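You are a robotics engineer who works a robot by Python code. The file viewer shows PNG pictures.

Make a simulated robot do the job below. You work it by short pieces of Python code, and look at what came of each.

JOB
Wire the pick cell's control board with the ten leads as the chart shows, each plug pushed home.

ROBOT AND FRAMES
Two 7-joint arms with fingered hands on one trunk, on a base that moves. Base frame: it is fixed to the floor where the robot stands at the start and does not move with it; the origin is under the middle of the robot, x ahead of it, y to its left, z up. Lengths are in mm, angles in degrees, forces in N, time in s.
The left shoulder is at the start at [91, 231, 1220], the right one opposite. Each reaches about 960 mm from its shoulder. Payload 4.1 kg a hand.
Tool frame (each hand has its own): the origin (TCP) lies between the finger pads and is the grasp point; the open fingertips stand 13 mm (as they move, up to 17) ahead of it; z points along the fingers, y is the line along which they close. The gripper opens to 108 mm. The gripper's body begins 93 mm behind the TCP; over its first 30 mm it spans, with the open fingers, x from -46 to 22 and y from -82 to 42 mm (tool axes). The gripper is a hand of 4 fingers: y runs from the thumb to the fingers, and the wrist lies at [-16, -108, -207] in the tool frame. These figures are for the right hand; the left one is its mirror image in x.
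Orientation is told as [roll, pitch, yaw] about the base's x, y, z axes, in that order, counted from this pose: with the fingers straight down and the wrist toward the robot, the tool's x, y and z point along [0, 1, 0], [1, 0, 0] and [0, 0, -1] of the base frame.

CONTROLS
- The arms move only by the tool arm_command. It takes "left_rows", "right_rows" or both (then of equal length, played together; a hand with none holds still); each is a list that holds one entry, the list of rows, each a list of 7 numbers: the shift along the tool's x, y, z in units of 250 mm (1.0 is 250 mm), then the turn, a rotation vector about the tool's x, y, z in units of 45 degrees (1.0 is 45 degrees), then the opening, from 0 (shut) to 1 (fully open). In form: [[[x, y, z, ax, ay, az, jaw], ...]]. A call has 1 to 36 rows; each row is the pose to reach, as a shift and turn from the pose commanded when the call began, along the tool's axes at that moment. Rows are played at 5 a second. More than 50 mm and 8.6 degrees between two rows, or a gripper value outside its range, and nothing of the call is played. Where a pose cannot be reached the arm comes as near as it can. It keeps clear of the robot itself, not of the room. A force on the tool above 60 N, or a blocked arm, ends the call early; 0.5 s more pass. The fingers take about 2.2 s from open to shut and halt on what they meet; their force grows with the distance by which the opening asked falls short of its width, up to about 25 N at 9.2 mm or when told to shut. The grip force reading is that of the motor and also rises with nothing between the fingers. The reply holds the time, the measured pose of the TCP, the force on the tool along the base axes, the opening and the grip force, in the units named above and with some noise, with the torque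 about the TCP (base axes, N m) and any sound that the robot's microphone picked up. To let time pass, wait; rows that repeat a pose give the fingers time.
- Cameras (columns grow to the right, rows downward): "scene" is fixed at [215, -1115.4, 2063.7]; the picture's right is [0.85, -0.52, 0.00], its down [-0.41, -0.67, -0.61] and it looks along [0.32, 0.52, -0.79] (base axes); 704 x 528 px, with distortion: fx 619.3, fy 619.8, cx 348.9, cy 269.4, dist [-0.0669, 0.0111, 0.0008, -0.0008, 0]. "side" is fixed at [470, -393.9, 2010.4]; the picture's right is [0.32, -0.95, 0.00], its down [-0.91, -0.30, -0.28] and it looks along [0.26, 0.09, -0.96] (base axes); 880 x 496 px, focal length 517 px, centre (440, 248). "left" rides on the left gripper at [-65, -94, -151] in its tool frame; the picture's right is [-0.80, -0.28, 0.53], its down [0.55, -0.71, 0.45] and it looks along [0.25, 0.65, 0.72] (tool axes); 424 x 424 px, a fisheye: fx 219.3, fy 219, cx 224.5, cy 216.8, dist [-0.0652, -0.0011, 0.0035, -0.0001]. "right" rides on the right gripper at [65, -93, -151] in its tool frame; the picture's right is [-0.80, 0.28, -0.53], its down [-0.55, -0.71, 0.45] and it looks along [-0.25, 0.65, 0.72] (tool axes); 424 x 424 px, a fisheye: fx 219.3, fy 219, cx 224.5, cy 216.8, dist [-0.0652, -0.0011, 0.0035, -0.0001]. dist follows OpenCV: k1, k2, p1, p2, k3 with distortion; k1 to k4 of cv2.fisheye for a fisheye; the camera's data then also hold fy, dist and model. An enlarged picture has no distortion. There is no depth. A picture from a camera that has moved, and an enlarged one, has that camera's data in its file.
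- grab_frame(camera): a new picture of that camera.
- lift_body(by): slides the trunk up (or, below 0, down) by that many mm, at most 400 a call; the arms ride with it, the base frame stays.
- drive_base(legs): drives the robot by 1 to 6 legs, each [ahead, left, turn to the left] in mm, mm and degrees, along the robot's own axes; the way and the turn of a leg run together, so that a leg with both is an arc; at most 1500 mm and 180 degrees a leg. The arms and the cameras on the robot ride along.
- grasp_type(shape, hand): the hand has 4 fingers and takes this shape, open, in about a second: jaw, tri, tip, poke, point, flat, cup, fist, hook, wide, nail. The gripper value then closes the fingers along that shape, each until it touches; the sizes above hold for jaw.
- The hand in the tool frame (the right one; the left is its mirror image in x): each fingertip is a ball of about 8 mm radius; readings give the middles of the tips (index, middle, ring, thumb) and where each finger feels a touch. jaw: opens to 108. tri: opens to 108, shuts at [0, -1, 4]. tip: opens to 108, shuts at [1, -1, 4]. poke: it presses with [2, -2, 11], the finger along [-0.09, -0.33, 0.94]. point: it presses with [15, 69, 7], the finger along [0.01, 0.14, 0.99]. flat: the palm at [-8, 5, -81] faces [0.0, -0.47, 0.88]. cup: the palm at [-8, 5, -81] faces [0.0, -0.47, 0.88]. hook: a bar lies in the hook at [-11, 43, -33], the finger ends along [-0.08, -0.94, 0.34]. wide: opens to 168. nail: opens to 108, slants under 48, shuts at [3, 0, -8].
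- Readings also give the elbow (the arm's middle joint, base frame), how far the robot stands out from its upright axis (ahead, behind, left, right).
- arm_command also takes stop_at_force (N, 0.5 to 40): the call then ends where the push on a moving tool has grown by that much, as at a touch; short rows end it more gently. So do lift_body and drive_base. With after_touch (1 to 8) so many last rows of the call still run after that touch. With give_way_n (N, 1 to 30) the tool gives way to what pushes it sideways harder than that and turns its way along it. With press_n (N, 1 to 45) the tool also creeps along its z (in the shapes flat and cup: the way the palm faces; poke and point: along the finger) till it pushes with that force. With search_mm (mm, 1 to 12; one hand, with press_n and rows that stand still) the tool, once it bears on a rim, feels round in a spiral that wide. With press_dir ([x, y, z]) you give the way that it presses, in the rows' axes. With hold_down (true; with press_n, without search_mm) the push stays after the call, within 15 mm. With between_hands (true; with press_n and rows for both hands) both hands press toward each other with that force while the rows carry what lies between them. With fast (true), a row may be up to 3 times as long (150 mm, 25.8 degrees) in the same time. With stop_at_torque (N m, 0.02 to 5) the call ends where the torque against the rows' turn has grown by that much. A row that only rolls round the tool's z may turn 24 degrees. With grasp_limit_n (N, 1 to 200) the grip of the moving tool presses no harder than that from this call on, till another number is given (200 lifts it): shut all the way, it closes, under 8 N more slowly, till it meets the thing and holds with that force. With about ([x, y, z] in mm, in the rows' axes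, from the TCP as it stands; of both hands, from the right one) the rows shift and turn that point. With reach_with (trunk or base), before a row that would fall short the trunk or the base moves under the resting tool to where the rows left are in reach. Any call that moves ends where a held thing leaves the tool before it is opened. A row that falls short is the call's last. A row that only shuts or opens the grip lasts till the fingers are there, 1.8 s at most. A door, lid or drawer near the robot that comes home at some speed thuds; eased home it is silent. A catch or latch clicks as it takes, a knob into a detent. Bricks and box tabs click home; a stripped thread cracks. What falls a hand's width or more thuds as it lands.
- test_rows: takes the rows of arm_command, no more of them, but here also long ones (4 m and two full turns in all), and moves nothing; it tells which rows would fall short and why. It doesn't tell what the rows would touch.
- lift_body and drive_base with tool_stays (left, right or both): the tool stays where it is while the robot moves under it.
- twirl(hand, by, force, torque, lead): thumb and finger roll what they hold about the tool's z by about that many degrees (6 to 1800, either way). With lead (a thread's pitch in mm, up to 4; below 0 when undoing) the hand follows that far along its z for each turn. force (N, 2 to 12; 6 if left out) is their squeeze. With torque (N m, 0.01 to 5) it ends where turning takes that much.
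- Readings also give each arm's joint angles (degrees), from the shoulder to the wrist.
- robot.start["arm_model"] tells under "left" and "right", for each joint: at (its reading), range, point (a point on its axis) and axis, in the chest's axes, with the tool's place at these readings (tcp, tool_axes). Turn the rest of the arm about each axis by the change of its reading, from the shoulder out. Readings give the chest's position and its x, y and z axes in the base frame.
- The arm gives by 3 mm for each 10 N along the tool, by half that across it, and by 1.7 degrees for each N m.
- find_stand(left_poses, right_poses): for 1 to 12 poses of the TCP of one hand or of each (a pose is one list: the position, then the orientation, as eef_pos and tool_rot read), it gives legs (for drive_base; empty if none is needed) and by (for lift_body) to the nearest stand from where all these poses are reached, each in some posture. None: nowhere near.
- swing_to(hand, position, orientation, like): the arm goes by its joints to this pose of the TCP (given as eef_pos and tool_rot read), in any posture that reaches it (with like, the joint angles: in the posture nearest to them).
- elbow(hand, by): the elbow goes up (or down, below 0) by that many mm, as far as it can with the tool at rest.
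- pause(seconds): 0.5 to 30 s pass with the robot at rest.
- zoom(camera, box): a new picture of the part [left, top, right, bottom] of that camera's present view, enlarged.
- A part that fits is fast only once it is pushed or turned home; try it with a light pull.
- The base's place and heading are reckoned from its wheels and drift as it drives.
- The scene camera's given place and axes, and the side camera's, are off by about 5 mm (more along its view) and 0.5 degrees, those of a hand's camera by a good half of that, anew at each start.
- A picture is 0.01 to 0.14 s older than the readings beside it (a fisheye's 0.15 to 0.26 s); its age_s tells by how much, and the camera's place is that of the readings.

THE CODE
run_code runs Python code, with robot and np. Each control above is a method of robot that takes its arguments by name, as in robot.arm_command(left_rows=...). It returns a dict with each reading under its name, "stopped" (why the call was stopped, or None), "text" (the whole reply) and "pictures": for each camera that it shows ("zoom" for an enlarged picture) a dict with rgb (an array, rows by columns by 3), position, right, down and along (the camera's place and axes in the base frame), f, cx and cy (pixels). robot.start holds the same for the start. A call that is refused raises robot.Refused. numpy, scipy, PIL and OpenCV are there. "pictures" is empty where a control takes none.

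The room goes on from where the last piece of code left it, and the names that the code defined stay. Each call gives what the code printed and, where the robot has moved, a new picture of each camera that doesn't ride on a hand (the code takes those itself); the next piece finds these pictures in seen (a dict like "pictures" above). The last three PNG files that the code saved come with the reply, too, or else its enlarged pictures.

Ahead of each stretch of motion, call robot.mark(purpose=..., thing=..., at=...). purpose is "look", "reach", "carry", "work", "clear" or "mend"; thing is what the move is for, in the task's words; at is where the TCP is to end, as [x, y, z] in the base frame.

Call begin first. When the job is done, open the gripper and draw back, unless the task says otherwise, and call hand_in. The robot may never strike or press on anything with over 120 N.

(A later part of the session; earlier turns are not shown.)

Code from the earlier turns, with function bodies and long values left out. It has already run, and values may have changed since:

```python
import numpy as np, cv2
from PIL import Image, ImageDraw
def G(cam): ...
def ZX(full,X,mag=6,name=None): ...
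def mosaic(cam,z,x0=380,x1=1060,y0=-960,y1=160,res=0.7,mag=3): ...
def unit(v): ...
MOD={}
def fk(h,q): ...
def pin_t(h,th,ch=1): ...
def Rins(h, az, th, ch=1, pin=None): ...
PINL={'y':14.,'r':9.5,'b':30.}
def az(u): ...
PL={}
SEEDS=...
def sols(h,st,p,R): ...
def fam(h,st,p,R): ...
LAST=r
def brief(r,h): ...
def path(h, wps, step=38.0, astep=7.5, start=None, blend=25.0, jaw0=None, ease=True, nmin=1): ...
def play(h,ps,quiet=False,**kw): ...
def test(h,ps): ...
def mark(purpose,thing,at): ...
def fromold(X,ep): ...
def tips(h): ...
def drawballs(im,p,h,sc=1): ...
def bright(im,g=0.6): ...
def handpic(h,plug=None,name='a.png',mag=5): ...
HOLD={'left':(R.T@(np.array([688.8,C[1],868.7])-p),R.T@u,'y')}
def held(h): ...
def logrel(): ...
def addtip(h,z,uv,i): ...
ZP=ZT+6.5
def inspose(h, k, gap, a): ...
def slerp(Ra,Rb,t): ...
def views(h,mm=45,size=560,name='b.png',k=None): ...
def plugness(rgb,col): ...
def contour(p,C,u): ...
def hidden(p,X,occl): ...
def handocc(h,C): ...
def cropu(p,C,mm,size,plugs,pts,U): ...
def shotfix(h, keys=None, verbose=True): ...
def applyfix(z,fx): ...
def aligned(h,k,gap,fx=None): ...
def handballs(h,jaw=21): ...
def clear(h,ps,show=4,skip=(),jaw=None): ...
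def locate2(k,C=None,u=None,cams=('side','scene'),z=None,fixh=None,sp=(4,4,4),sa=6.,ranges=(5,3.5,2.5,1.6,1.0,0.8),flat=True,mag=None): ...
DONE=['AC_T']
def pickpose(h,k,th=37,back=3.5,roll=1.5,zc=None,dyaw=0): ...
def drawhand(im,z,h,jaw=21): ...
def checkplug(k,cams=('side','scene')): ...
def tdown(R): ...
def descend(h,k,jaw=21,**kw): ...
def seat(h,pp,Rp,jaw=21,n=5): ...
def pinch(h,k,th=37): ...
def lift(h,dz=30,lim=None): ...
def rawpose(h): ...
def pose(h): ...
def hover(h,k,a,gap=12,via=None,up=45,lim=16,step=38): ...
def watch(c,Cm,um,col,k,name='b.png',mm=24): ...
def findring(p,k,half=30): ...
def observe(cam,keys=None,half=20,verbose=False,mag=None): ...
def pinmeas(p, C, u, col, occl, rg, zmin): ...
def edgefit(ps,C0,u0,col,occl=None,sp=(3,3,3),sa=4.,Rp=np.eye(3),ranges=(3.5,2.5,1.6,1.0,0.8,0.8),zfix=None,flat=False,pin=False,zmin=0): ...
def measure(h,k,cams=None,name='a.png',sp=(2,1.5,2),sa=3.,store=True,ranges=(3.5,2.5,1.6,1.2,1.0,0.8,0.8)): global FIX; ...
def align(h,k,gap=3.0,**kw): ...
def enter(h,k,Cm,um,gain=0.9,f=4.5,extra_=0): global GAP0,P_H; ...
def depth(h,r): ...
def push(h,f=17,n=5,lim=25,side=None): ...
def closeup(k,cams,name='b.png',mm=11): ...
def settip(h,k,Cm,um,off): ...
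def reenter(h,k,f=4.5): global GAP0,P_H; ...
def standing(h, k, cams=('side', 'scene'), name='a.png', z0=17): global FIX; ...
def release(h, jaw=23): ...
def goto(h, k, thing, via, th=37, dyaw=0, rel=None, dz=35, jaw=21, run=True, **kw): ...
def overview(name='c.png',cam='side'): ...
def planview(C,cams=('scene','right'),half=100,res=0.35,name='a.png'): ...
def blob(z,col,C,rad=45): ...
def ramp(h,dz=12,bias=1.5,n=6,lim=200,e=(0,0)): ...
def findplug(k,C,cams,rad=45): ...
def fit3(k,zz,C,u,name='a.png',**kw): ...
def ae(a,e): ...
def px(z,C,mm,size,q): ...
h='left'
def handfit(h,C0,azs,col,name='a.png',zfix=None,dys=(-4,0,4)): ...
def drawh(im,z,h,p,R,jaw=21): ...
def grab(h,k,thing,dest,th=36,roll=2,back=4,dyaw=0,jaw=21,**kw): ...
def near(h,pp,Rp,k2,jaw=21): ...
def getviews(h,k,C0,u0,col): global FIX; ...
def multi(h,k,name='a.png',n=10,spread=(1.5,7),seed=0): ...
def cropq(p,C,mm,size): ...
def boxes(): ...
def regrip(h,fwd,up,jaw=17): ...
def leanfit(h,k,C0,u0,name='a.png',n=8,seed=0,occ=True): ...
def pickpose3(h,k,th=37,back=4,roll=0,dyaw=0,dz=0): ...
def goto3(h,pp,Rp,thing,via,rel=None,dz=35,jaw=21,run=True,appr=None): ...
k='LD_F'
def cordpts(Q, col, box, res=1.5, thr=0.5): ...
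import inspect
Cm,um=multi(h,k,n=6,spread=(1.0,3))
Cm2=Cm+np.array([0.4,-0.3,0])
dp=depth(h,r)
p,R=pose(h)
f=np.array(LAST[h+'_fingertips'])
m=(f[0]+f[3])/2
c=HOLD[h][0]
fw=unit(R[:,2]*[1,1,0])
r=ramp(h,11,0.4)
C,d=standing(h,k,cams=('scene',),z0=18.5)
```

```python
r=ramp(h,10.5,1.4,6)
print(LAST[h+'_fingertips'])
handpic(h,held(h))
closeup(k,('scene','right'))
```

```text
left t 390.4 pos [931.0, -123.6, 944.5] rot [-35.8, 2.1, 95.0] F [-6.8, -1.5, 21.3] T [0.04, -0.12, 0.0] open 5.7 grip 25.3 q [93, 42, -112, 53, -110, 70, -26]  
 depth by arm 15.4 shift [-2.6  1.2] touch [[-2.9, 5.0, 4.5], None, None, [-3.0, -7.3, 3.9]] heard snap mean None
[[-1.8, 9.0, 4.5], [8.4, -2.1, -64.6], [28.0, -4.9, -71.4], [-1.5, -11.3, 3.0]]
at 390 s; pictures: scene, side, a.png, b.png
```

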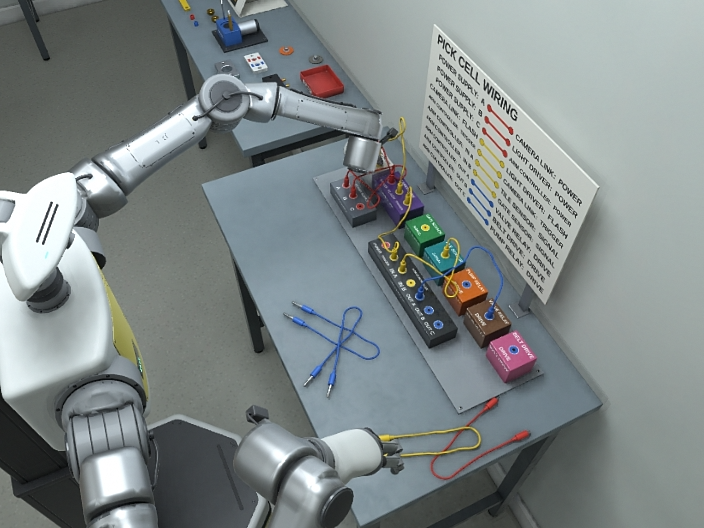

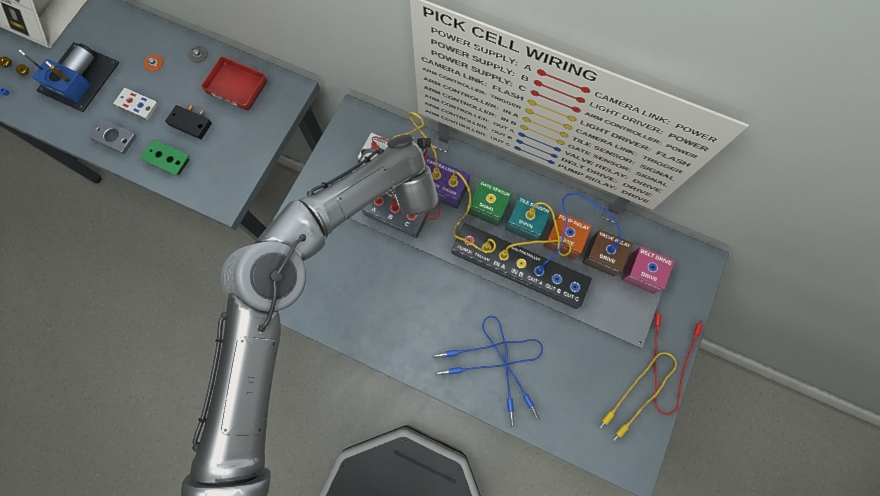

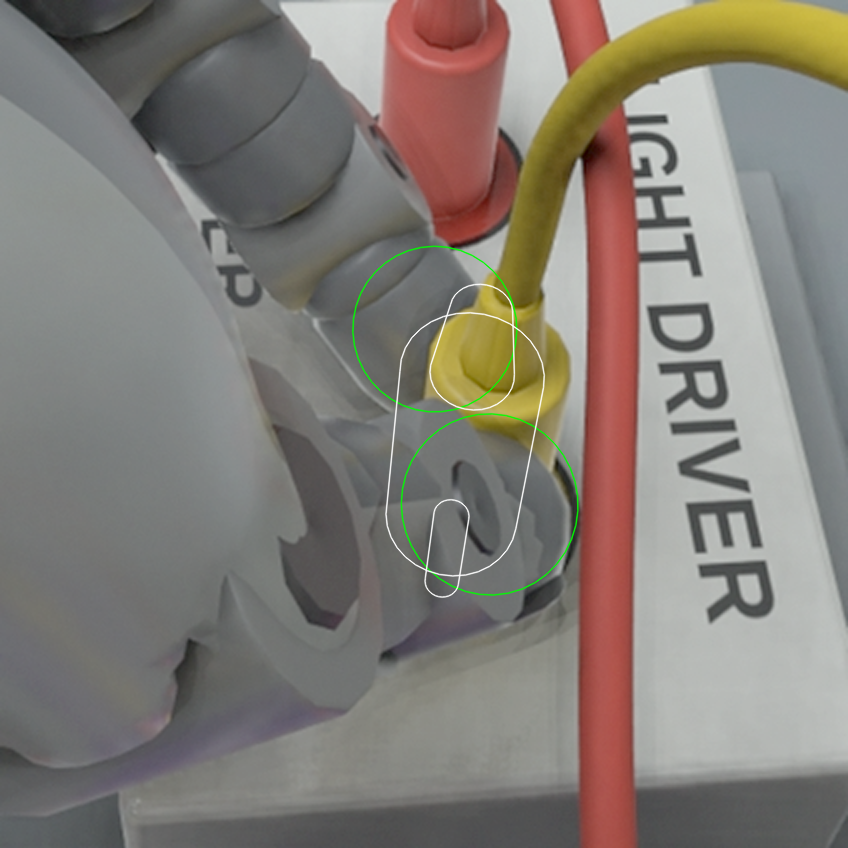

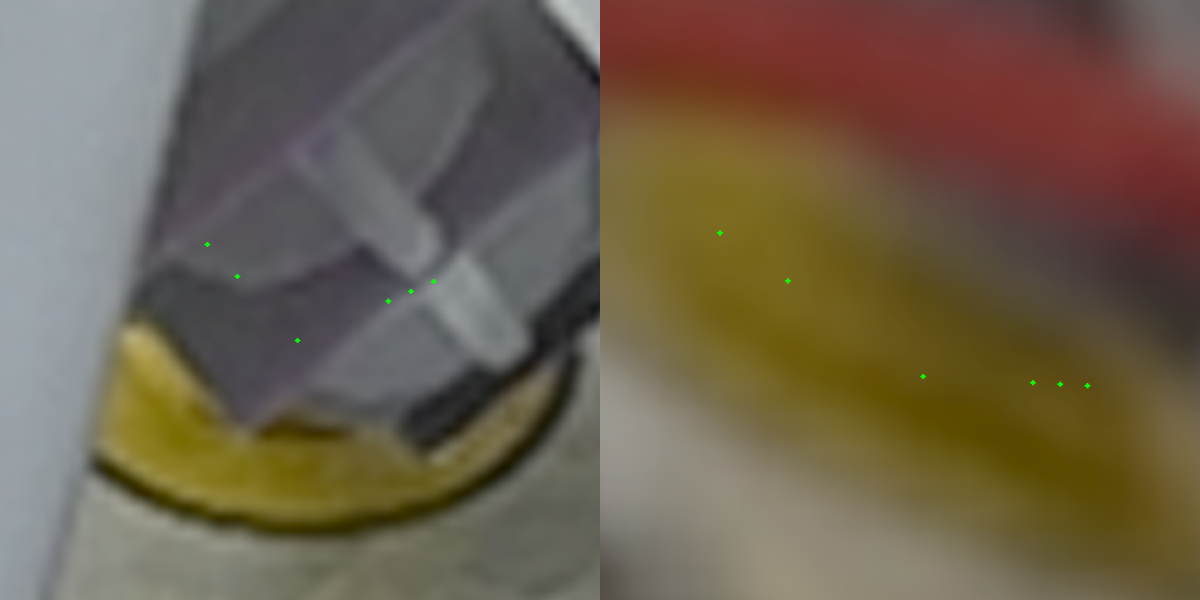

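```python
DONE.append('LD_F'); print(DONE)
p,R=pose(h); cam=p+R@np.array([-65,-94,-151.]); print('cam',cam)
X=np.array([950,-170,1080.])
ims=[]
for c in('scene','side','right'):
    z=ZX(G(c),X,3 if c!='right' else 3); im=bright(z['rgb'],0.8); s=600/im.shape[0]; ims.append(cv2.resize(im,None,fx=s,fy=s))
Image.fromarray(np.hstack(ims)).save('a.png')
Image.fromarray(cv2.resize(bright(G('left')['rgb'],0.8),None,fx=2,fy=2)).save('b.png')
```

```text
['AC_T', 'CL_T', 'IN_A', 'PS_B', 'LD_P', 'TILE', 'OUT_A', 'VALVE', 'PS_A', 'CL_F', 'CL_P', 'LD_F']
cam [ 902.7 -214.2 1108.3]
at 390 s; pictures: b.png
```

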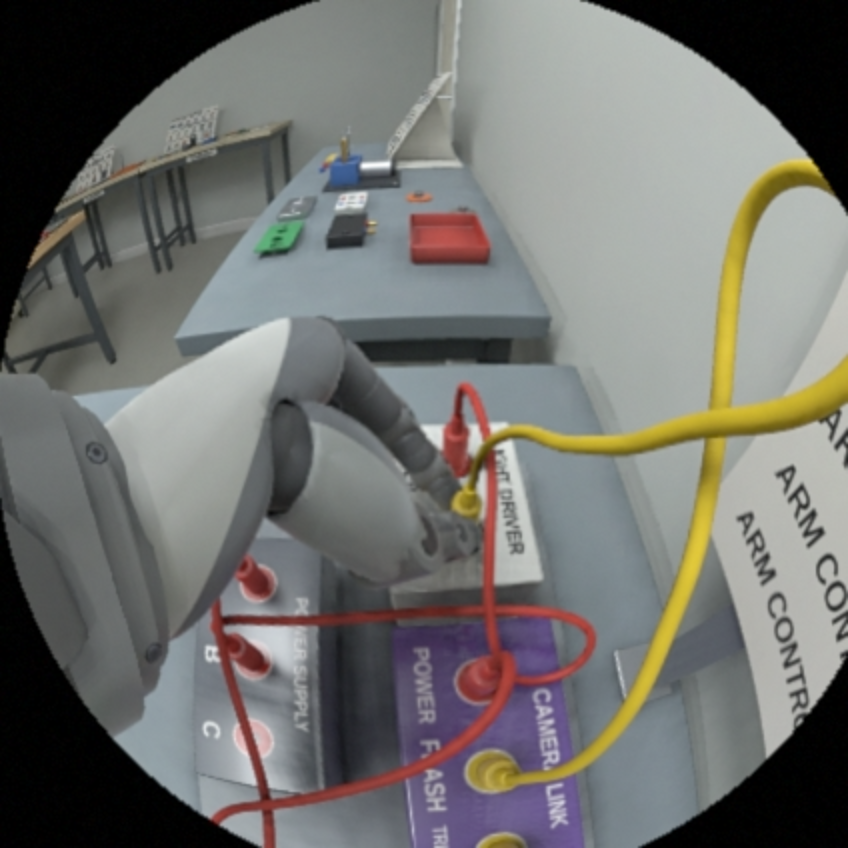

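View a.png

```text
The path a.png is not an absolute path, it should start with `/`. Maybe you meant /a.png?
```

```python
X=np.array([950,-170,1080.])
ims=[]
for c in('scene','side','right'):
    z=ZX(G(c),X,5 if c!='right' else 3); im=bright(z['rgb'],0.8); s=550/im.shape[0]; ims.append(cv2.resize(im,None,fx=s,fy=s))
Image.fromarray(np.hstack(ims)).save('c.png')
```

```text
at 390 s; pictures: none, as the robot has not moved
```

```python
def sq(im):
    H,W=im.shape[:2]; m=min(H,W); return im[(H-m)//2:(H+m)//2,(W-m)//2:(W+m)//2]
def look(X,cams=('scene','side','right'),mag=4,name='a.png',size=580,g=0.8):
    ims=[cv2.resize(sq(bright(ZX(G(c),np.array(X,float),mag)['rgb'],g)),(size,size),interpolation=cv2.INTER_CUBIC) for c in cams]
    Image.fromarray(np.hstack(ims)).save(name)
look([950,-170,1060.],mag=4)
```

```text
at 390 s; pictures: a.png
```

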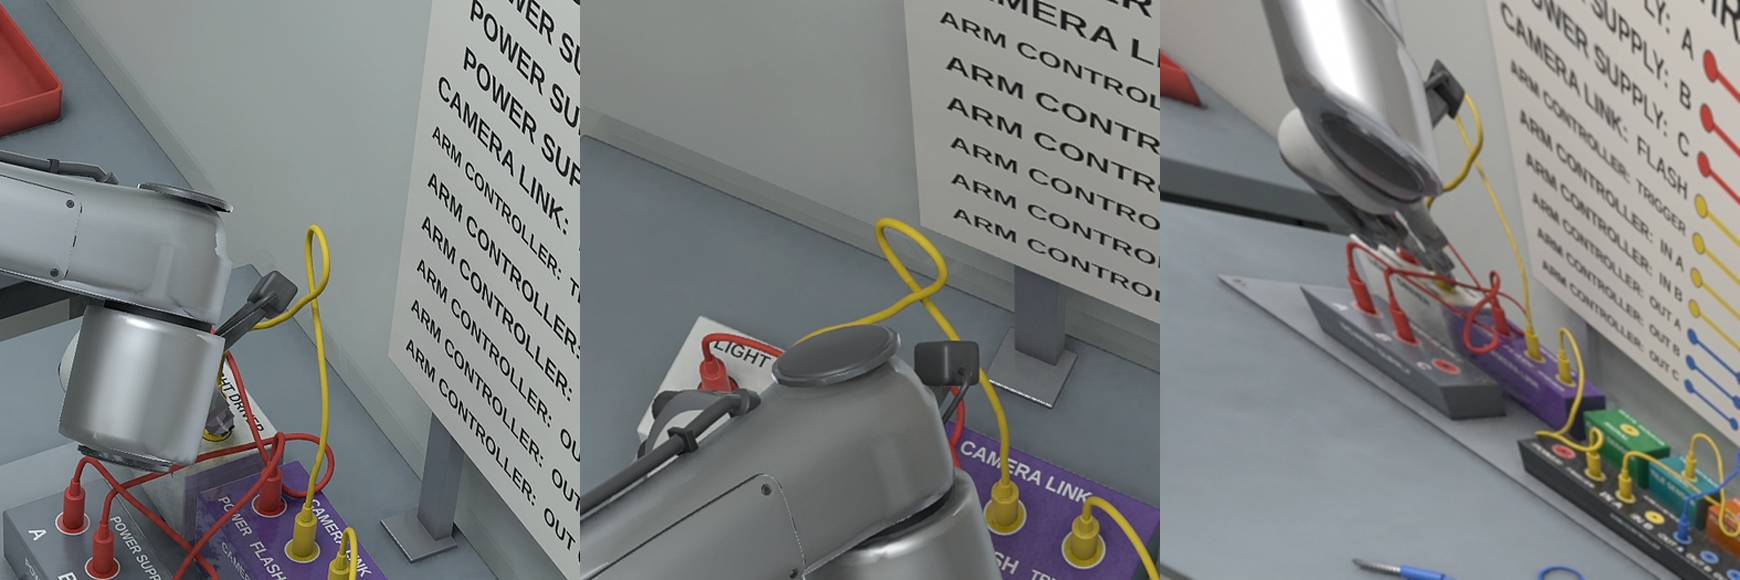

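```python
import types
fs=[(n,f) for n,f in globals().items() if isinstance(f,types.FunctionType)]
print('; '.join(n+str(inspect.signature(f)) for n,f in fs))
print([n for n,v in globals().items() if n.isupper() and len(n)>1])
print({k_:(np.round(v[0],1).tolist(),round(az(v[1]))) for k_,v in PL.items()})
```

```text
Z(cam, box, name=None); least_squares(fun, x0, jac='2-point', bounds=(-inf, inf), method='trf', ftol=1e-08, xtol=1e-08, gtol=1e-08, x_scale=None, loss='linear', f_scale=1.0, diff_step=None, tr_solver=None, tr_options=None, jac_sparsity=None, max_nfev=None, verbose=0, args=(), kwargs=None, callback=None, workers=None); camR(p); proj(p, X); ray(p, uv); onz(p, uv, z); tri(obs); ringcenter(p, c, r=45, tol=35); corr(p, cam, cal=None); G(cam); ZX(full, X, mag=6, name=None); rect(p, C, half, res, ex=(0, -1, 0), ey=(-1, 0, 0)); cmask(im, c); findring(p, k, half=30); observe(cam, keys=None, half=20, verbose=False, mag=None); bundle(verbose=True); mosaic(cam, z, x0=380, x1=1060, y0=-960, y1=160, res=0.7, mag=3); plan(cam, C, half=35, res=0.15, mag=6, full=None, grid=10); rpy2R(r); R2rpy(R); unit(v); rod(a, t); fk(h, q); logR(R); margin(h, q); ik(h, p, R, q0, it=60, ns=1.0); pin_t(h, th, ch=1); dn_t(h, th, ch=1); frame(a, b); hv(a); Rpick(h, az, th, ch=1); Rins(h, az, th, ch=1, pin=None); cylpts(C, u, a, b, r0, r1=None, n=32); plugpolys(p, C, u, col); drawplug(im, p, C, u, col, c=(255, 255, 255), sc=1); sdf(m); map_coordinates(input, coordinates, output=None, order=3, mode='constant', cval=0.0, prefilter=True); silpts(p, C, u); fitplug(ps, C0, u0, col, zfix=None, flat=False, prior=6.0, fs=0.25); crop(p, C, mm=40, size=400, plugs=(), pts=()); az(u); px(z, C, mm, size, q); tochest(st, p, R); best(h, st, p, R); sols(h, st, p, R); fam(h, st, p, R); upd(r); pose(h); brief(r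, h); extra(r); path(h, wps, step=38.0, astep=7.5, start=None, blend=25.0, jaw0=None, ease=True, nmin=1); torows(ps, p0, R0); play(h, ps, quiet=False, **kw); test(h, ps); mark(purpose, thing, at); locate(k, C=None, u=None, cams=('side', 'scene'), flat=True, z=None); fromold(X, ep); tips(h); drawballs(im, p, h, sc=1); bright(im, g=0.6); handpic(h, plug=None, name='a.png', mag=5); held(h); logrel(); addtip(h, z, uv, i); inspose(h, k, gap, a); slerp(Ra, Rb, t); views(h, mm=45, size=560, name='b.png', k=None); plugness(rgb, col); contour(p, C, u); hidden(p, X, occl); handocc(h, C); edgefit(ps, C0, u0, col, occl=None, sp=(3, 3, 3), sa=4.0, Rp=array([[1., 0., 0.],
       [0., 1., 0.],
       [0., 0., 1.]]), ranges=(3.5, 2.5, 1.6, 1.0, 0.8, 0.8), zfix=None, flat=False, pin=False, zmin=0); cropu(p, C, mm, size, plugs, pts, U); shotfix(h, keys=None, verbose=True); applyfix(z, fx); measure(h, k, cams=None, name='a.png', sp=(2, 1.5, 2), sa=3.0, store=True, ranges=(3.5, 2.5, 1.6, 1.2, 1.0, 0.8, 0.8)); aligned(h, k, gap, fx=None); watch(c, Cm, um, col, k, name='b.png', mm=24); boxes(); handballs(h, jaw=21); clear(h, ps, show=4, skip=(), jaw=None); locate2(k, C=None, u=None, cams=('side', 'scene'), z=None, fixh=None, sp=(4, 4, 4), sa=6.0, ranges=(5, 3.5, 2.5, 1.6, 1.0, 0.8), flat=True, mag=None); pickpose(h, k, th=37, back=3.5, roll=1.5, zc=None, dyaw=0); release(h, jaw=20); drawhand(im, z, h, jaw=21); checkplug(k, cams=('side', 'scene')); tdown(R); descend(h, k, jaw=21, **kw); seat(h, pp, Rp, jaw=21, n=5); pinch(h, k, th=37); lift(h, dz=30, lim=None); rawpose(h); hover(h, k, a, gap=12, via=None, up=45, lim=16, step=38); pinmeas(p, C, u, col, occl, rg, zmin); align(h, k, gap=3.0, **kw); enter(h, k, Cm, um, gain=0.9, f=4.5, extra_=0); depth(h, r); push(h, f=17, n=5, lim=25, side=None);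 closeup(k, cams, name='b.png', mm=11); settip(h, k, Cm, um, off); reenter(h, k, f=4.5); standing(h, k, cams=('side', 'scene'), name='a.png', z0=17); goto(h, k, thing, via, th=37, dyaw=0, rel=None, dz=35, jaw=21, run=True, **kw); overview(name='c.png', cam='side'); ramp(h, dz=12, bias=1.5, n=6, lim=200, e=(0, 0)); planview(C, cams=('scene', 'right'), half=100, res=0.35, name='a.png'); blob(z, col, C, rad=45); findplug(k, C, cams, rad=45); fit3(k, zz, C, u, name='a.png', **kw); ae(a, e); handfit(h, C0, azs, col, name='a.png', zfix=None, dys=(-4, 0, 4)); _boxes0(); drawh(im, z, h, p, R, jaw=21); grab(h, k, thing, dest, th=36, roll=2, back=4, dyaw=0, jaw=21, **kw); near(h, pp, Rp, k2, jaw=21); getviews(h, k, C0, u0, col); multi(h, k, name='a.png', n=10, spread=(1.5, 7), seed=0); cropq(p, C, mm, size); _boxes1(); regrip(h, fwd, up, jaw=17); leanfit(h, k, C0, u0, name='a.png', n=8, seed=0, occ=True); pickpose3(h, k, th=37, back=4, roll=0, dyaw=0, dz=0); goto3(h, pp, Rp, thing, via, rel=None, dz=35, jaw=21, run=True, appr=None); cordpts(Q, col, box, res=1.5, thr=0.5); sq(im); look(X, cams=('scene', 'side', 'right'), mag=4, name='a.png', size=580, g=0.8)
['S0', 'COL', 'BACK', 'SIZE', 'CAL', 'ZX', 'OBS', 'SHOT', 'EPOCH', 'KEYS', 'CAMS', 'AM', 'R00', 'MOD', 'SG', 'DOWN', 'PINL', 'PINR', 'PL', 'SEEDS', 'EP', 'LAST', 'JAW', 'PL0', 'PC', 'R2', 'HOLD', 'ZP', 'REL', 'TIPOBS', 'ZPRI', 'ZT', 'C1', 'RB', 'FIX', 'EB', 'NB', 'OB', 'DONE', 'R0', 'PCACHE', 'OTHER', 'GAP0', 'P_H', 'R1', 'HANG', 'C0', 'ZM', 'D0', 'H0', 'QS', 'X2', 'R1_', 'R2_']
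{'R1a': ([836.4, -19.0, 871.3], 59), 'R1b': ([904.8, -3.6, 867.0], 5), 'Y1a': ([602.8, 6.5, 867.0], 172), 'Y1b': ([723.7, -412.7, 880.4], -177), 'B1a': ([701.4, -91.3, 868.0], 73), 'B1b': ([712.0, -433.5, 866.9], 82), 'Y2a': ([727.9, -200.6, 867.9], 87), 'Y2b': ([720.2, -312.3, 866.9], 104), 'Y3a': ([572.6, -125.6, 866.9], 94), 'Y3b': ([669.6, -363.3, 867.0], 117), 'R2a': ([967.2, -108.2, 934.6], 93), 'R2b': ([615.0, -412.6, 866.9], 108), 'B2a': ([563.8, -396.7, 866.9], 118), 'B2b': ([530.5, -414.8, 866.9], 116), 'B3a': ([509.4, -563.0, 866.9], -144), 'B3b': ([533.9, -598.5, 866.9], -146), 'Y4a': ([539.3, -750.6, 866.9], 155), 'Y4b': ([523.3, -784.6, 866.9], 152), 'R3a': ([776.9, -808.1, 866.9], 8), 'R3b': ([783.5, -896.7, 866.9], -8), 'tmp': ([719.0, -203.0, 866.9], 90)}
at 390 s; pictures: none, as the robot has not moved
```

```python
a=locate2('B3a',C=np.array([495,-548,ZP]),u=200,z=ZP); b=locate2('B3b',C=np.array([515,-581,ZP]),u=225,z=ZP)
Image.fromarray(np.vstack([a,b])).save('a.png')
mosaic('side',ZP).save('b.png')
import dis
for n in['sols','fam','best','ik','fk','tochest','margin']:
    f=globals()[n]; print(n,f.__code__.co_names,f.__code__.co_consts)
print(SEEDS)
```

```text
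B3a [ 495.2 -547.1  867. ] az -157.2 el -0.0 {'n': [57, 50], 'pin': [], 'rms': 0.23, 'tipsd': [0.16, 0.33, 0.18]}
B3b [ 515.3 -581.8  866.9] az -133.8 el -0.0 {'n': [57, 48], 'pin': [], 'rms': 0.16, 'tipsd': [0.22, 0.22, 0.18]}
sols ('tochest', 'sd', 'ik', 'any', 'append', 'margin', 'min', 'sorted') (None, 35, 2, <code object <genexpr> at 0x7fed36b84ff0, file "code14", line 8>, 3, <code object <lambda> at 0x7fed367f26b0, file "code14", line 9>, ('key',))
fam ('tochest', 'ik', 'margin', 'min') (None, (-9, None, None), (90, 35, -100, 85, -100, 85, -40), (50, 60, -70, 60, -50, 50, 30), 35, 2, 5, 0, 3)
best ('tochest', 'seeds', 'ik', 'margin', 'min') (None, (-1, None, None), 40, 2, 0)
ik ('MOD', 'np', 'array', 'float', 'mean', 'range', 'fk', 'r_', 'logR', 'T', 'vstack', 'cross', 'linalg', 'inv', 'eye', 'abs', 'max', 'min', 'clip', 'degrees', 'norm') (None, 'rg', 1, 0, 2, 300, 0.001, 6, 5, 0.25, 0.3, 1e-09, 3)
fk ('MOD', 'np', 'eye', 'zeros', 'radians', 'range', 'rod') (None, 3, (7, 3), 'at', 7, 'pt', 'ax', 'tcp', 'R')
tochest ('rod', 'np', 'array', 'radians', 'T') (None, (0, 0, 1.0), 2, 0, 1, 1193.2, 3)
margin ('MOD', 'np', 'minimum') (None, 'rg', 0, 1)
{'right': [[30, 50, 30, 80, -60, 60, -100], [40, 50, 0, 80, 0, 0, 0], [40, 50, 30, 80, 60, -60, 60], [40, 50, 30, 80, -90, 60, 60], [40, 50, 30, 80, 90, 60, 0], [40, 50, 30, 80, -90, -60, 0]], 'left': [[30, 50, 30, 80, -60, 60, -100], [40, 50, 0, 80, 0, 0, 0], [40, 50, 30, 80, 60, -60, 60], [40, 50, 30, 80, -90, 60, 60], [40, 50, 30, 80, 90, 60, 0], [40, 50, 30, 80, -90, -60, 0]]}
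at 390 s; pictures: a.png, b.png
```

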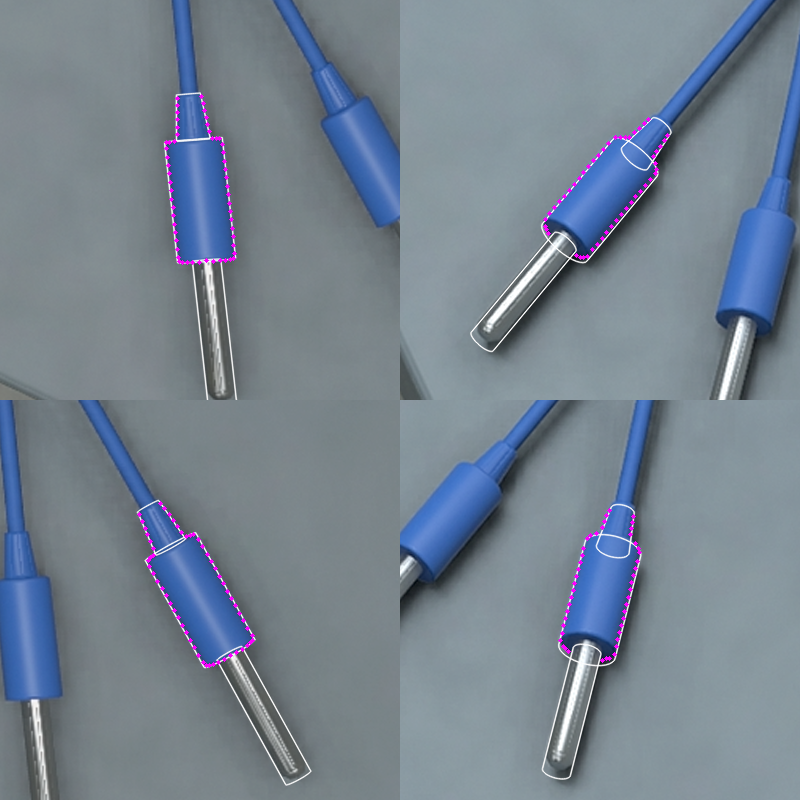

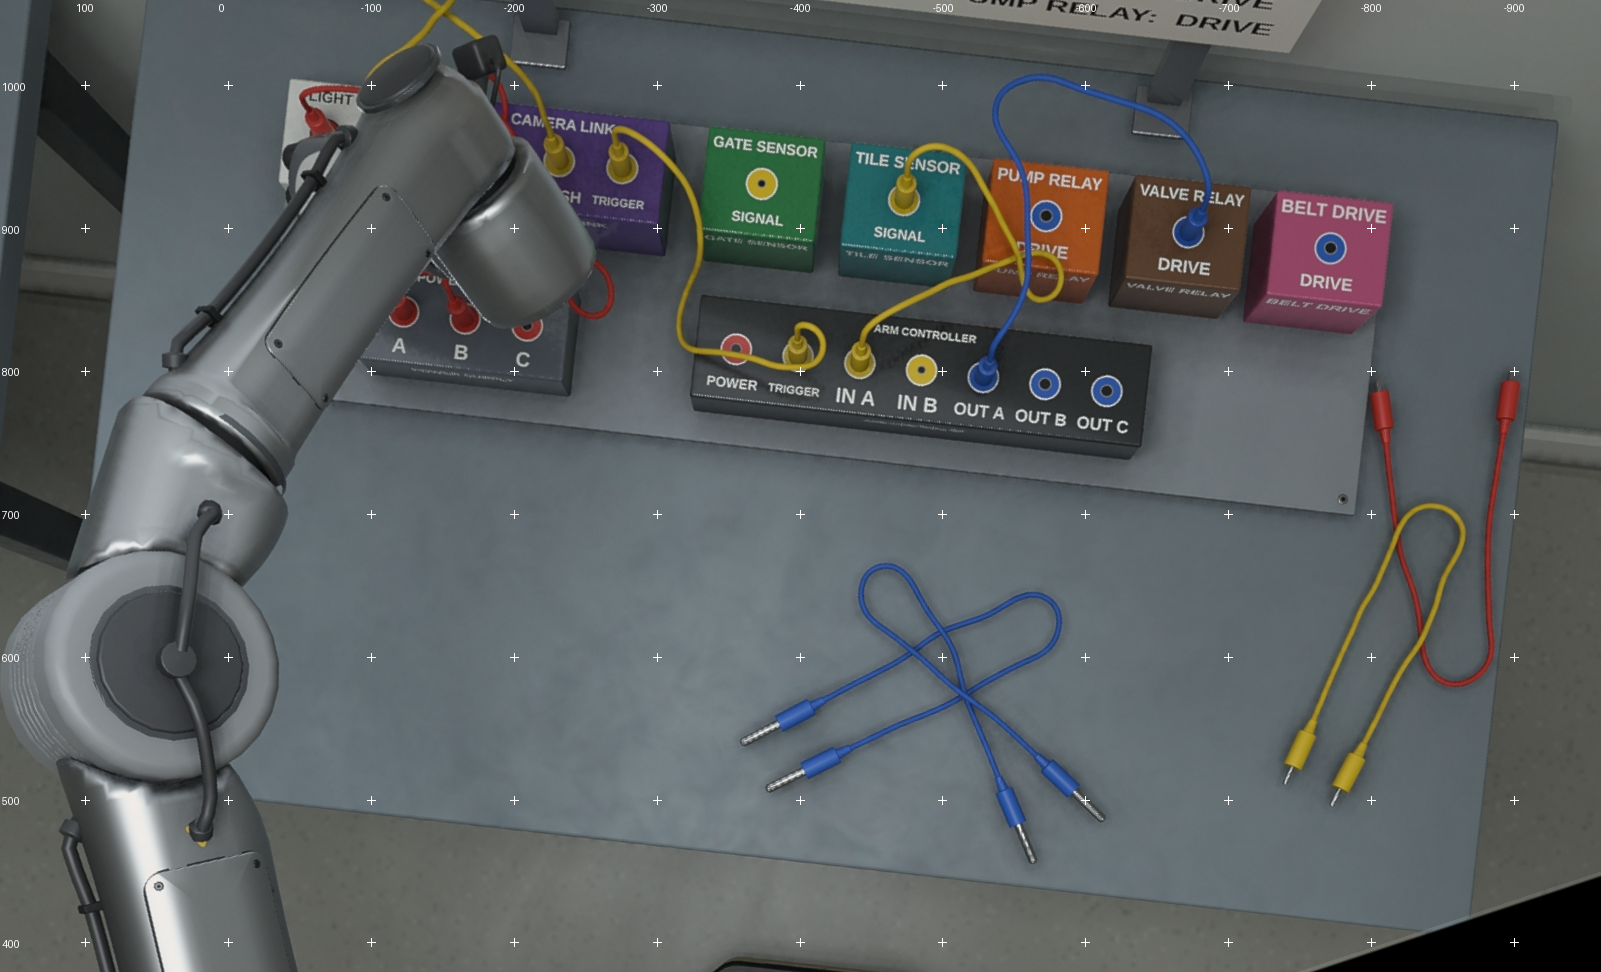

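```python
planview(np.array([595,-505,863.]),cams=('side','scene'),half=55,res=0.14,name='a.png')
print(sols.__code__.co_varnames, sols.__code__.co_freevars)
print({k_:v for k_,v in LAST.items() if k_ not in('pictures','text')})
print(MOD['right']['rg'],MOD['left']['rg'])
```

```text
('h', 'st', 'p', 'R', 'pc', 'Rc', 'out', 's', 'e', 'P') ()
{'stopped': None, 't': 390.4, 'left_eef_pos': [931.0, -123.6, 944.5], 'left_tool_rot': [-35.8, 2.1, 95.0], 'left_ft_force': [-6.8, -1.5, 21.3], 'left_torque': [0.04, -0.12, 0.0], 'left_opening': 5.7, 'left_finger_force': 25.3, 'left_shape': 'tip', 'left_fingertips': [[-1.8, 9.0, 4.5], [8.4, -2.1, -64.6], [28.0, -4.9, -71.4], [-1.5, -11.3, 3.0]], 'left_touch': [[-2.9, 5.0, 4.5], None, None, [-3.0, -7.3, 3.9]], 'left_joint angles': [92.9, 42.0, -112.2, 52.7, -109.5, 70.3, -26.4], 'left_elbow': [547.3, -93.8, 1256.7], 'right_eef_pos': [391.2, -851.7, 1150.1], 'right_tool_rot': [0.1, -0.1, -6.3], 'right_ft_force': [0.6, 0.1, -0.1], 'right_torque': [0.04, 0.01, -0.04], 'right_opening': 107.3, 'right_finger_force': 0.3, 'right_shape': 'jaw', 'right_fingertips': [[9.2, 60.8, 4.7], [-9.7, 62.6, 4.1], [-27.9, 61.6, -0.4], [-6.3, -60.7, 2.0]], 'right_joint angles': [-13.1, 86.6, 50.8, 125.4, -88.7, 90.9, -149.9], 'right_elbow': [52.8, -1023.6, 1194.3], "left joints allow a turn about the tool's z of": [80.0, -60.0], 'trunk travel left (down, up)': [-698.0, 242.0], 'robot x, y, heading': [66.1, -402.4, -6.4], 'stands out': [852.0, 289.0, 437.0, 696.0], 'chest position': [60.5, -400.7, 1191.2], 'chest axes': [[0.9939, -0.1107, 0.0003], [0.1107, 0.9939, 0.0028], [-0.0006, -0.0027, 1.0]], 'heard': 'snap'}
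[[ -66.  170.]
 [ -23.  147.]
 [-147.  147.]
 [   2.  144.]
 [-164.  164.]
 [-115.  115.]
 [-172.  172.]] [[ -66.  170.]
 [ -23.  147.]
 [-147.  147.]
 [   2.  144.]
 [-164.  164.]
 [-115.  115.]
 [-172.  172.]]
at 390 s; pictures: a.png
```

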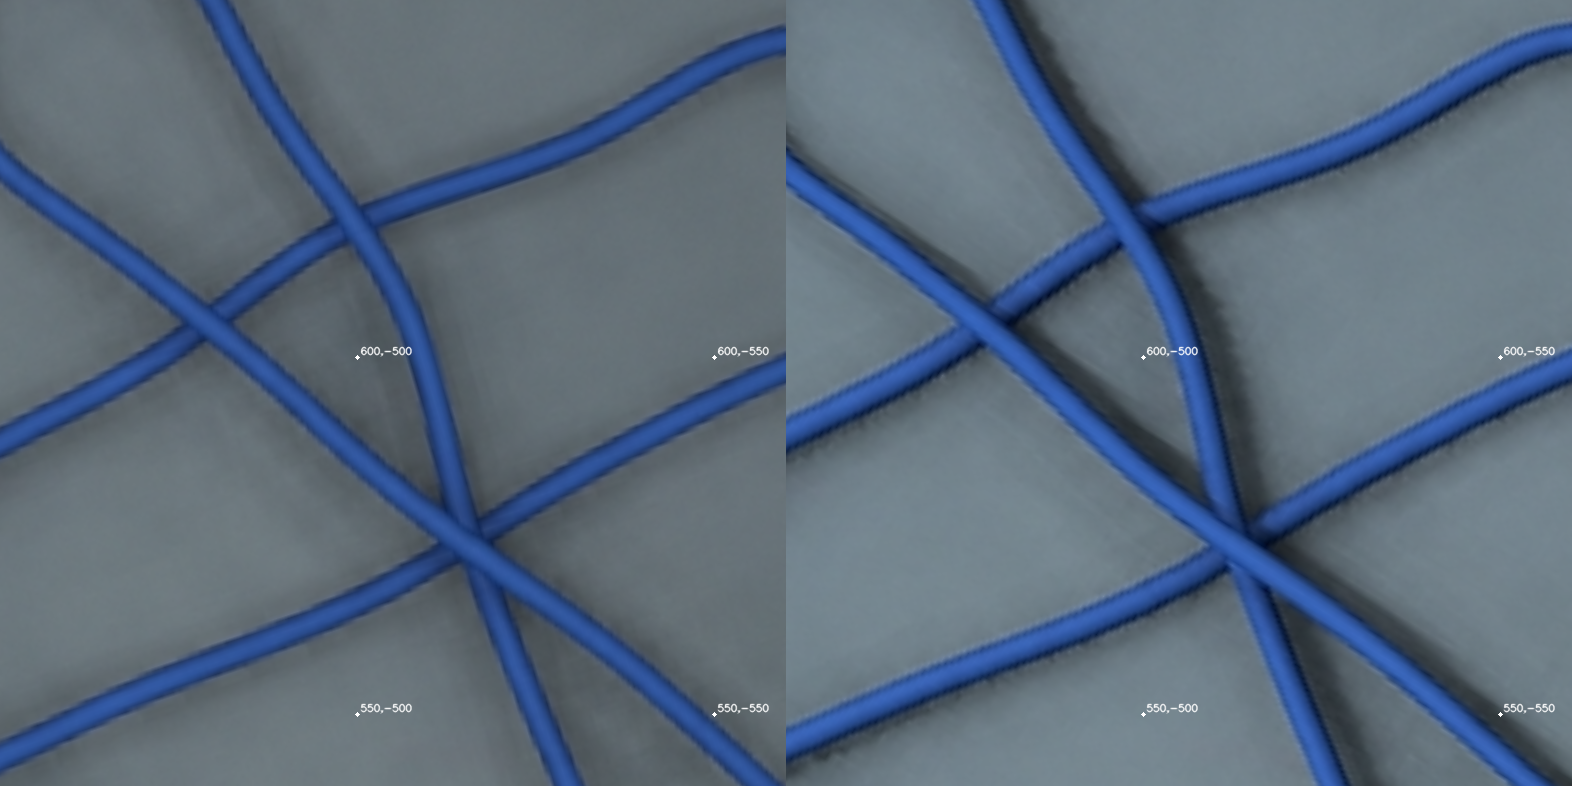

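```python
st=(61,-401,-6.4,0)
def show(h,p,R,lab):
    try:
        s=sols(h,st,p,R)
        print(lab,[(round(a[0]),np.round(a[1]).astype(int).tolist()) for a in s[:3]])
    except Exception as e: print(lab,'ERR',e)
for kk in['B3b','B3a','Y4a','Y4b','R3a','R3b']:
    pp,Rp=pickpose('right',kk,th=36,roll=2,back=4); show('right',pp,Rp,kk)
HOLD['right']=(np.array([-0.8,-2,8.5]),pin_t('right',37),'b')
for kk,a_ in[('OUT_B',10),('BELT',0),('BELT',-20),('IN_B',-6),('GATE',0),('AC_P',-20),('PS_C',10)]:
    pp,Rp=inspose('right',kk,3,a_); show('right',pp,Rp,kk+str(a_))
print(fam('right',st,*pickpose('right','B3b',th=36,roll=2,back=4)))
```

```text
B3b [(18, [106, 9, -125, 105, 104, -97, 123]), (14, [103, 9, -126, 81, -83, 101, -79])]
B3a [(14, [104, 8, -121, 91, 122, -101, 128]), (8, [99, 9, -126, 69, -66, 107, -73])]
Y4a [(12, [89, -11, 119, 67, 35, 102, -129]), (3, [88, 36, -118, 70, 128, -112, 128])]
Y4b [(15, [88, -8, 119, 70, 35, 100, -131]), (4, [87, 41, -118, 73, 127, -111, 128]), (1, [72, -12, 99, 52, -123, -114, 59])]
R3a [(57, [36, 50, -33, 59, -54, 54, 33]), (54, [59, 65, -93, 72, 11, 36, -2]), (49, [30, 40, -6, 82, 91, -66, -117])]
R3b [(63, [30, 53, -19, 81, 96, -44, -108]), (56, [33, 54, -31, 58, -54, 43, 38])]
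OUT_B10 [(34, [100, 33, -103, 85, -122, 81, -13]), (15, [41, -7, -21, 87, -35, -100, 106]), (9, [38, -14, 2, 102, 135, 95, -102])]
BELT0 [(40, [92, 43, -98, 66, -124, 74, -31]), (23, [51, 9, -11, 70, -24, -92, 109]), (14, [53, -9, 32, 85, 131, 80, -108])]
BELT-20 [(30, [94, 32, -103, 49, -115, 85, -23]), (14, [63, -9, 24, 49, -64, -86, 117]), (12, [61, -11, 35, 73, 111, 86, -86])]
IN_B-6 [(25, [103, 13, -106, 62, -107, 90, -8]), (8, [106, 14, -116, 86, 77, -87, -164]), (5, [51, -18, -19, 64, -44, -107, 127])]
GATE0 []
AC_P-20 []
PS_C10 []
(np.float64(14.34990248862347), array([ 102.8,    9.4, -125.7,   80.9,  -82.5,  100.7,  -79.1]), array([ 457.5, -135.3,   67.2]))
at 390 s; pictures: none, as the robot has not moved
```

```python
import io,contextlib
def clr(h,ps,**kw):
    b=io.StringIO()
    with contextlib.redirect_stdout(b): o=clear(h,ps,**kw)
    return b.getvalue().strip()
for kk,col in[('AC_P','r'),('PS_C','r'),('GATE','y'),('IN_B','y'),('OUT_B','b')]:
    HOLD['right']=(np.array([-0.8,-2,8.5]),pin_t('right',37),col)
    for a_ in(-20,-6,10,25,40,55,70):
        pp,Rp=inspose('right',kk,-PINL[col],a_); f=fam('right',st,pp,Rp)
        print(kk,a_,'margin',round(f[0]),np.round(f[1]).astype(int).tolist() if f[1] is not None else None,clr('right',(pp,Rp,20),show=2))
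```

```text
AC_P -20 margin -9 None clear: index/plugAC_T 7@0, ttip/AC 8@0
AC_P -6 margin 13 [99, -10, -104, 27, -109, 90, -19] clear: index/plugAC_T 1@0, index/sleeveAC_T 4@0
AC_P 10 margin 23 [102, 0, -106, 49, -111, 81, -18] clear: index/sleeveAC_T -4@0, index/plugAC_T -1@0
AC_P 25 margin 30 [102, 7, -106, 62, -118, 71, -20] clear: index/sleeveAC_T -4@0, index/plugAC_T -0@0
AC_P 40 margin 37 [101, 14, -105, 71, -125, 61, -27] clear: middle/sleeveAC_T -1@0, index/sleeveAC_T 3@0
AC_P 55 margin 33 [97, 21, -100, 75, -131, 51, -39] clear: middle/sleeveAC_T -2@0, ring/sleeveAC_T 1@0
AC_P 70 margin 34 [90, 27, -92, 74, -130, 40, -61] clear: ring/sleeveAC_T -2@0, middle/sleeveAC_T -1@0
PS_C -20 margin -9 None clear: thumb/plugPS_B 2@0, thumb/sleevePS_B 3@0
PS_C -6 margin -9 None clear: thumb/plugPS_B 8@0, ttip/PS 8@0
PS_C 10 margin -9 None clear: ttip/PS 8@0, itip/PS 9@0
PS_C 25 margin 3 [99, -20, -97, 16, -117, 70, -42] clear: ttip/PS 8@0, itip/PS 9@0
PS_C 40 margin 15 [100, -8, -101, 38, -117, 61, -41] clear: ttip/PS 8@0, itip/PS 9@0
PS_C 55 margin 22 [99, -1, -100, 47, -119, 49, -48] clear: ttip/PS 8@0, itip/PS 9@0
PS_C 70 margin 28 [96, 5, -97, 49, -118, 37, -66] clear: ttip/PS 8@0, itip/PS 9@0
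GATE -20 margin -9 None clear: ttip/mGATE 8@0, itip/mGATE 9@0
GATE -6 margin -9 None clear: ttip/mGATE 8@0, itip/mGATE 9@0
GATE 10 margin -9 None clear: ttip/mGATE 8@0, itip/mGATE 9@0
GATE 25 margin 24 [97, 1, -101, 31, -115, 62, -45] clear: ttip/mGATE 8@0, itip/mGATE 9@0
GATE 40 margin 33 [96, 10, -100, 42, -117, 51, -51] clear: ttip/mGATE 8@0, itip/mGATE 9@0
GATE 55 margin 39 [93, 16, -96, 46, -115, 39, -68] clear: ttip/mGATE 8@0, itip/mGATE 9@0
GATE 70 margin 40 [87, 19, -88, 42, -101, 30, -101] clear: ttip/mGATE 8@0, itip/mGATE 9@0
IN_B -20 margin 21 [100, 4, -110, 45, -100, 94, -5] clear: thumb/plugIN_A 2@0, thumb/sleeveIN_A 3@0
IN_B -6 margin 28 [102, 11, -110, 60, -106, 87, -6] clear: index/plugOUT_A 1@0, index/sleeveOUT_A 3@0
IN_B 10 margin 37 [102, 18, -109, 73, -115, 78, -9] clear: index/sleeveOUT_A -4@0, index/plugOUT_A -1@0
IN_B 25 margin 39 [101, 25, -108, 82, -125, 70, -15] clear: index/sleeveOUT_A -5@0, index/plugOUT_A -0@0
IN_B 40 margin 30 [97, 32, -102, 87, -134, 61, -26] clear: middle/sleeveOUT_A -1@0, index/sleeveOUT_A 3@0
IN_B 55 margin 26 [88, 39, -93, 89, -138, 51, -45] clear: middle/sleeveOUT_A -2@0, ring/sleeveOUT_A 1@0
IN_B 70 margin 34 [81, 43, -84, 85, -130, 38, -72] clear: ring/sleeveOUT_A -2@0, middle/sleeveOUT_A -1@0
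OUT_B -20 margin 24 [100, 16, -112, 60, -102, 91, 0] clear: thumb/plugOUT_A 2@0, thumb/sleeveOUT_A 3@0
OUT_B -6 margin 31 [101, 22, -111, 72, -110, 84, -3] clear: thumb/plugOUT_A 8@0, ttip/AC 8@0
OUT_B 10 margin 38 [100, 29, -109, 83, -121, 77, -9] clear: ttip/AC 8@0, itip/AC 9@0
OUT_B 25 margin 33 [98, 37, -106, 90, -131, 69, -17] clear: ttip/AC 8@0, itip/AC 9@0
OUT_B 40 margin 25 [91, 44, -98, 94, -139, 60, -32] clear: ttip/AC 8@0, itip/AC 9@0
OUT_B 55 margin 25 [81, 51, -86, 93, -139, 49, -55] clear: ttip/AC 8@0, itip/AC 9@0
OUT_B 70 margin 40 [77, 53, -83, 87, -124, 33, -82] clear: ttip/AC 8@0, itip/AC 9@0
at 390 s; pictures: none, as the robot has not moved
```

```python
h='left'; p,R=pose(h)
Rpark=Rins('left',-85,37); ppark=np.array([665,-130,945.])
wps=[(p+[0,0,36]-unit(R[:,2]*[1,1,0])*8,R,21),(np.array([880,-120,1040.]),R,21),(np.array([760,-120,1040.]),slerp(R,Rpark,0.5),21),(ppark,Rpark,21)]
ps=path(h,wps,start=(p+[0,0,6],R),jaw0=21); print(len(ps)); clear(h,ps[2:]); t=test(h,ps)
show('left',ppark,Rpark,'park')
# joint-linear swing of the right arm
q0=np.array(LAST['right_joint angles']); pp,Rp=pickpose('right','B3b',th=36,roll=2,back=4); f=fam('right',st,pp+[10,-10,130],Rp); print(f)
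for s in np.linspace(0,1,9):
    o=fk('right',q0+(f[1]-q0)*s); print(round(s,2),[np.round(a).tolist() if np.ndim(a)==1 else np.round(a[[3,5]]).tolist() for a in o if np.shape(a)!=(3,3)][:2])
```

```text
17
clear: 
test: every row is in reach
left fingertips at the last pose, as now bent (base frame): [[677.0, -133.0, 934.0], [662.0, -85.0, 982.0], [658.0, -66.0, 976.0], [657.0, -134.0, 934.0]]
park [(36, [14, 78, -20, 105, -97, 37, -136]), (18, [7, 68, -13, 126, 56, -50, 69]), (10, [106, 87, -137, 108, -123, -1, -83])]
(np.float64(13.47014659090786), array([ 118.6,   17. , -125.9,   88.9,  -75.5,  101.5,  -86.5]), array([ 429.4, -151.6,  184.2]))
0.0 [[375.0, -410.0, -37.0], [[55.0, -621.0, 3.0], [266.0, -426.0, 169.0]]]
0.12 [[401.0, -370.0, -88.0], [[105.0, -614.0, -62.0], [324.0, -443.0, 121.0]]]
0.25 [[428.0, -294.0, -126.0], [[182.0, -589.0, -106.0], [397.0, -411.0, 75.0]]]
0.38 [[438.0, -199.0, -150.0], [[272.0, -543.0, -120.0], [465.0, -328.0, 44.0]]]
0.5 [[426.0, -109.0, -170.0], [[358.0, -479.0, -99.0], [504.0, -209.0, 26.0]]]
0.62 [[402.0, -50.0, -197.0], [[425.0, -402.0, -48.0], [506.0, -85.0, 10.0]]]
0.75 [[391.0, -37.0, -227.0], [[462.0, -317.0, 24.0], [485.0, 11.0, -18.0]]]
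0.88 [[420.0, -71.0, -239.0], [[463.0, -232.0, 105.0], [473.0, 60.0, -52.0]]]
1.0 [[487.0, -132.0, -192.0], [[429.0, -152.0, 184.0], [493.0, 62.0, -61.0]]]
at 390 s; pictures: scene, side
```

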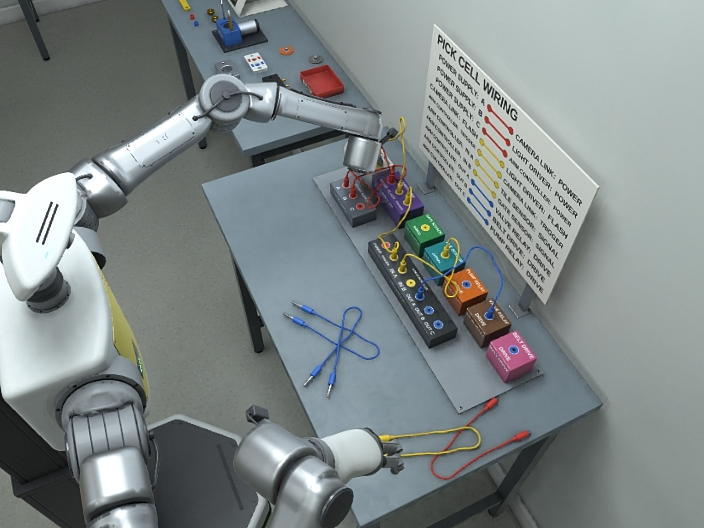

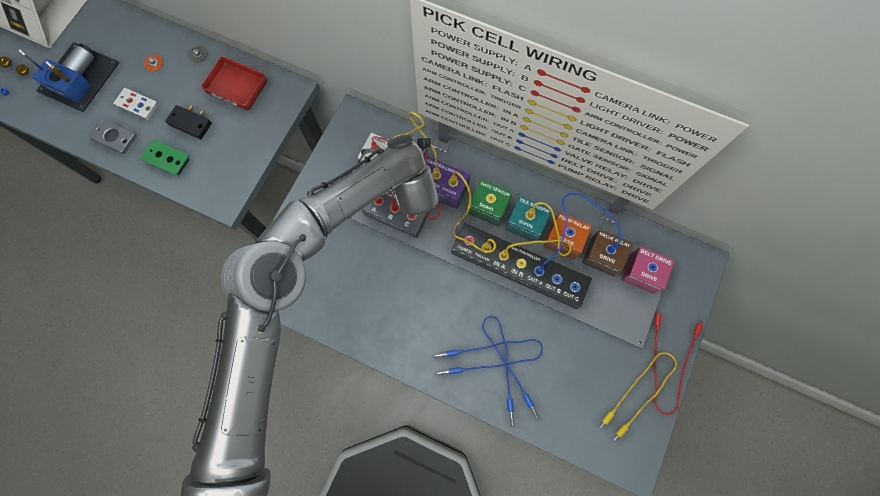

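```python
def leave(h,rel,via,jaw=21,run=True,up=36,back=8):
    p,R=pose(h)
    wps=[(p+[0,0,up]-unit(R[:,2]*[1,1,0])*back,R,jaw)]+via
    ps=path(h,wps,start=(p+[0,0,6],R),jaw0=jaw); print(len(ps),'rows',end=' '); clear(h,ps[2:]); t=test(h,ps)
    if not run or 'every row is in reach' not in t['text']: return None
    mark('clear',rel,wps[-1][0]); rows,b=release(h); rows+=[(a_[0]+[0,0,b],a_[1],a_[2]) for a_ in ps[:2]]
    r=play(h,rows,quiet=True)
    if r['stopped']: brief(r,h); return r
    r=play(h,ps[2:],quiet=True); brief(r,h); return r
h='left'; p,R=pose(h)
Rpark=Rins('left',-72,55); ppark=np.array([670,-165,955.])
r=leave(h,'yellow lead CL_F-LD_F',[(np.array([880,-120,1040.]),R,21),(np.array([770,-125,1040.]),slerp(R,Rpark,0.5),21),(ppark,Rpark,21)])
Image.fromarray(cv2.resize(bright(G('left')['rgb'],0.8),None,fx=2,fy=2)).save('b.png')
checkplug('LD_F')
```

```text
15 rows clear: 
test: every row is in reach
left fingertips at the last pose, as now bent (base frame): [[683.0, -166.0, 945.0], [654.0, -111.0, 975.0], [645.0, -96.0, 964.0], [664.0, -171.0, 945.0]]
left t 396.0 pos [670.3, -165.3, 953.6] rot [-55.1, -0.1, 18.3] F [0.0, -0.3, 0.2] T [0.0, -0.02, 0.02] open 20.4 grip 0.0 q [51, 92, -70, 122, -165, 20, -34]  
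LD_F off [-0.9 -1.2 -3.1] lean [-2.9 -6.1] {'n': [24, 35], 'pin': [], 'rms': 0.32, 'tipsd': [0.66, 0.81, 0.65]}
at 396 s; pictures: scene, side, b.png
```

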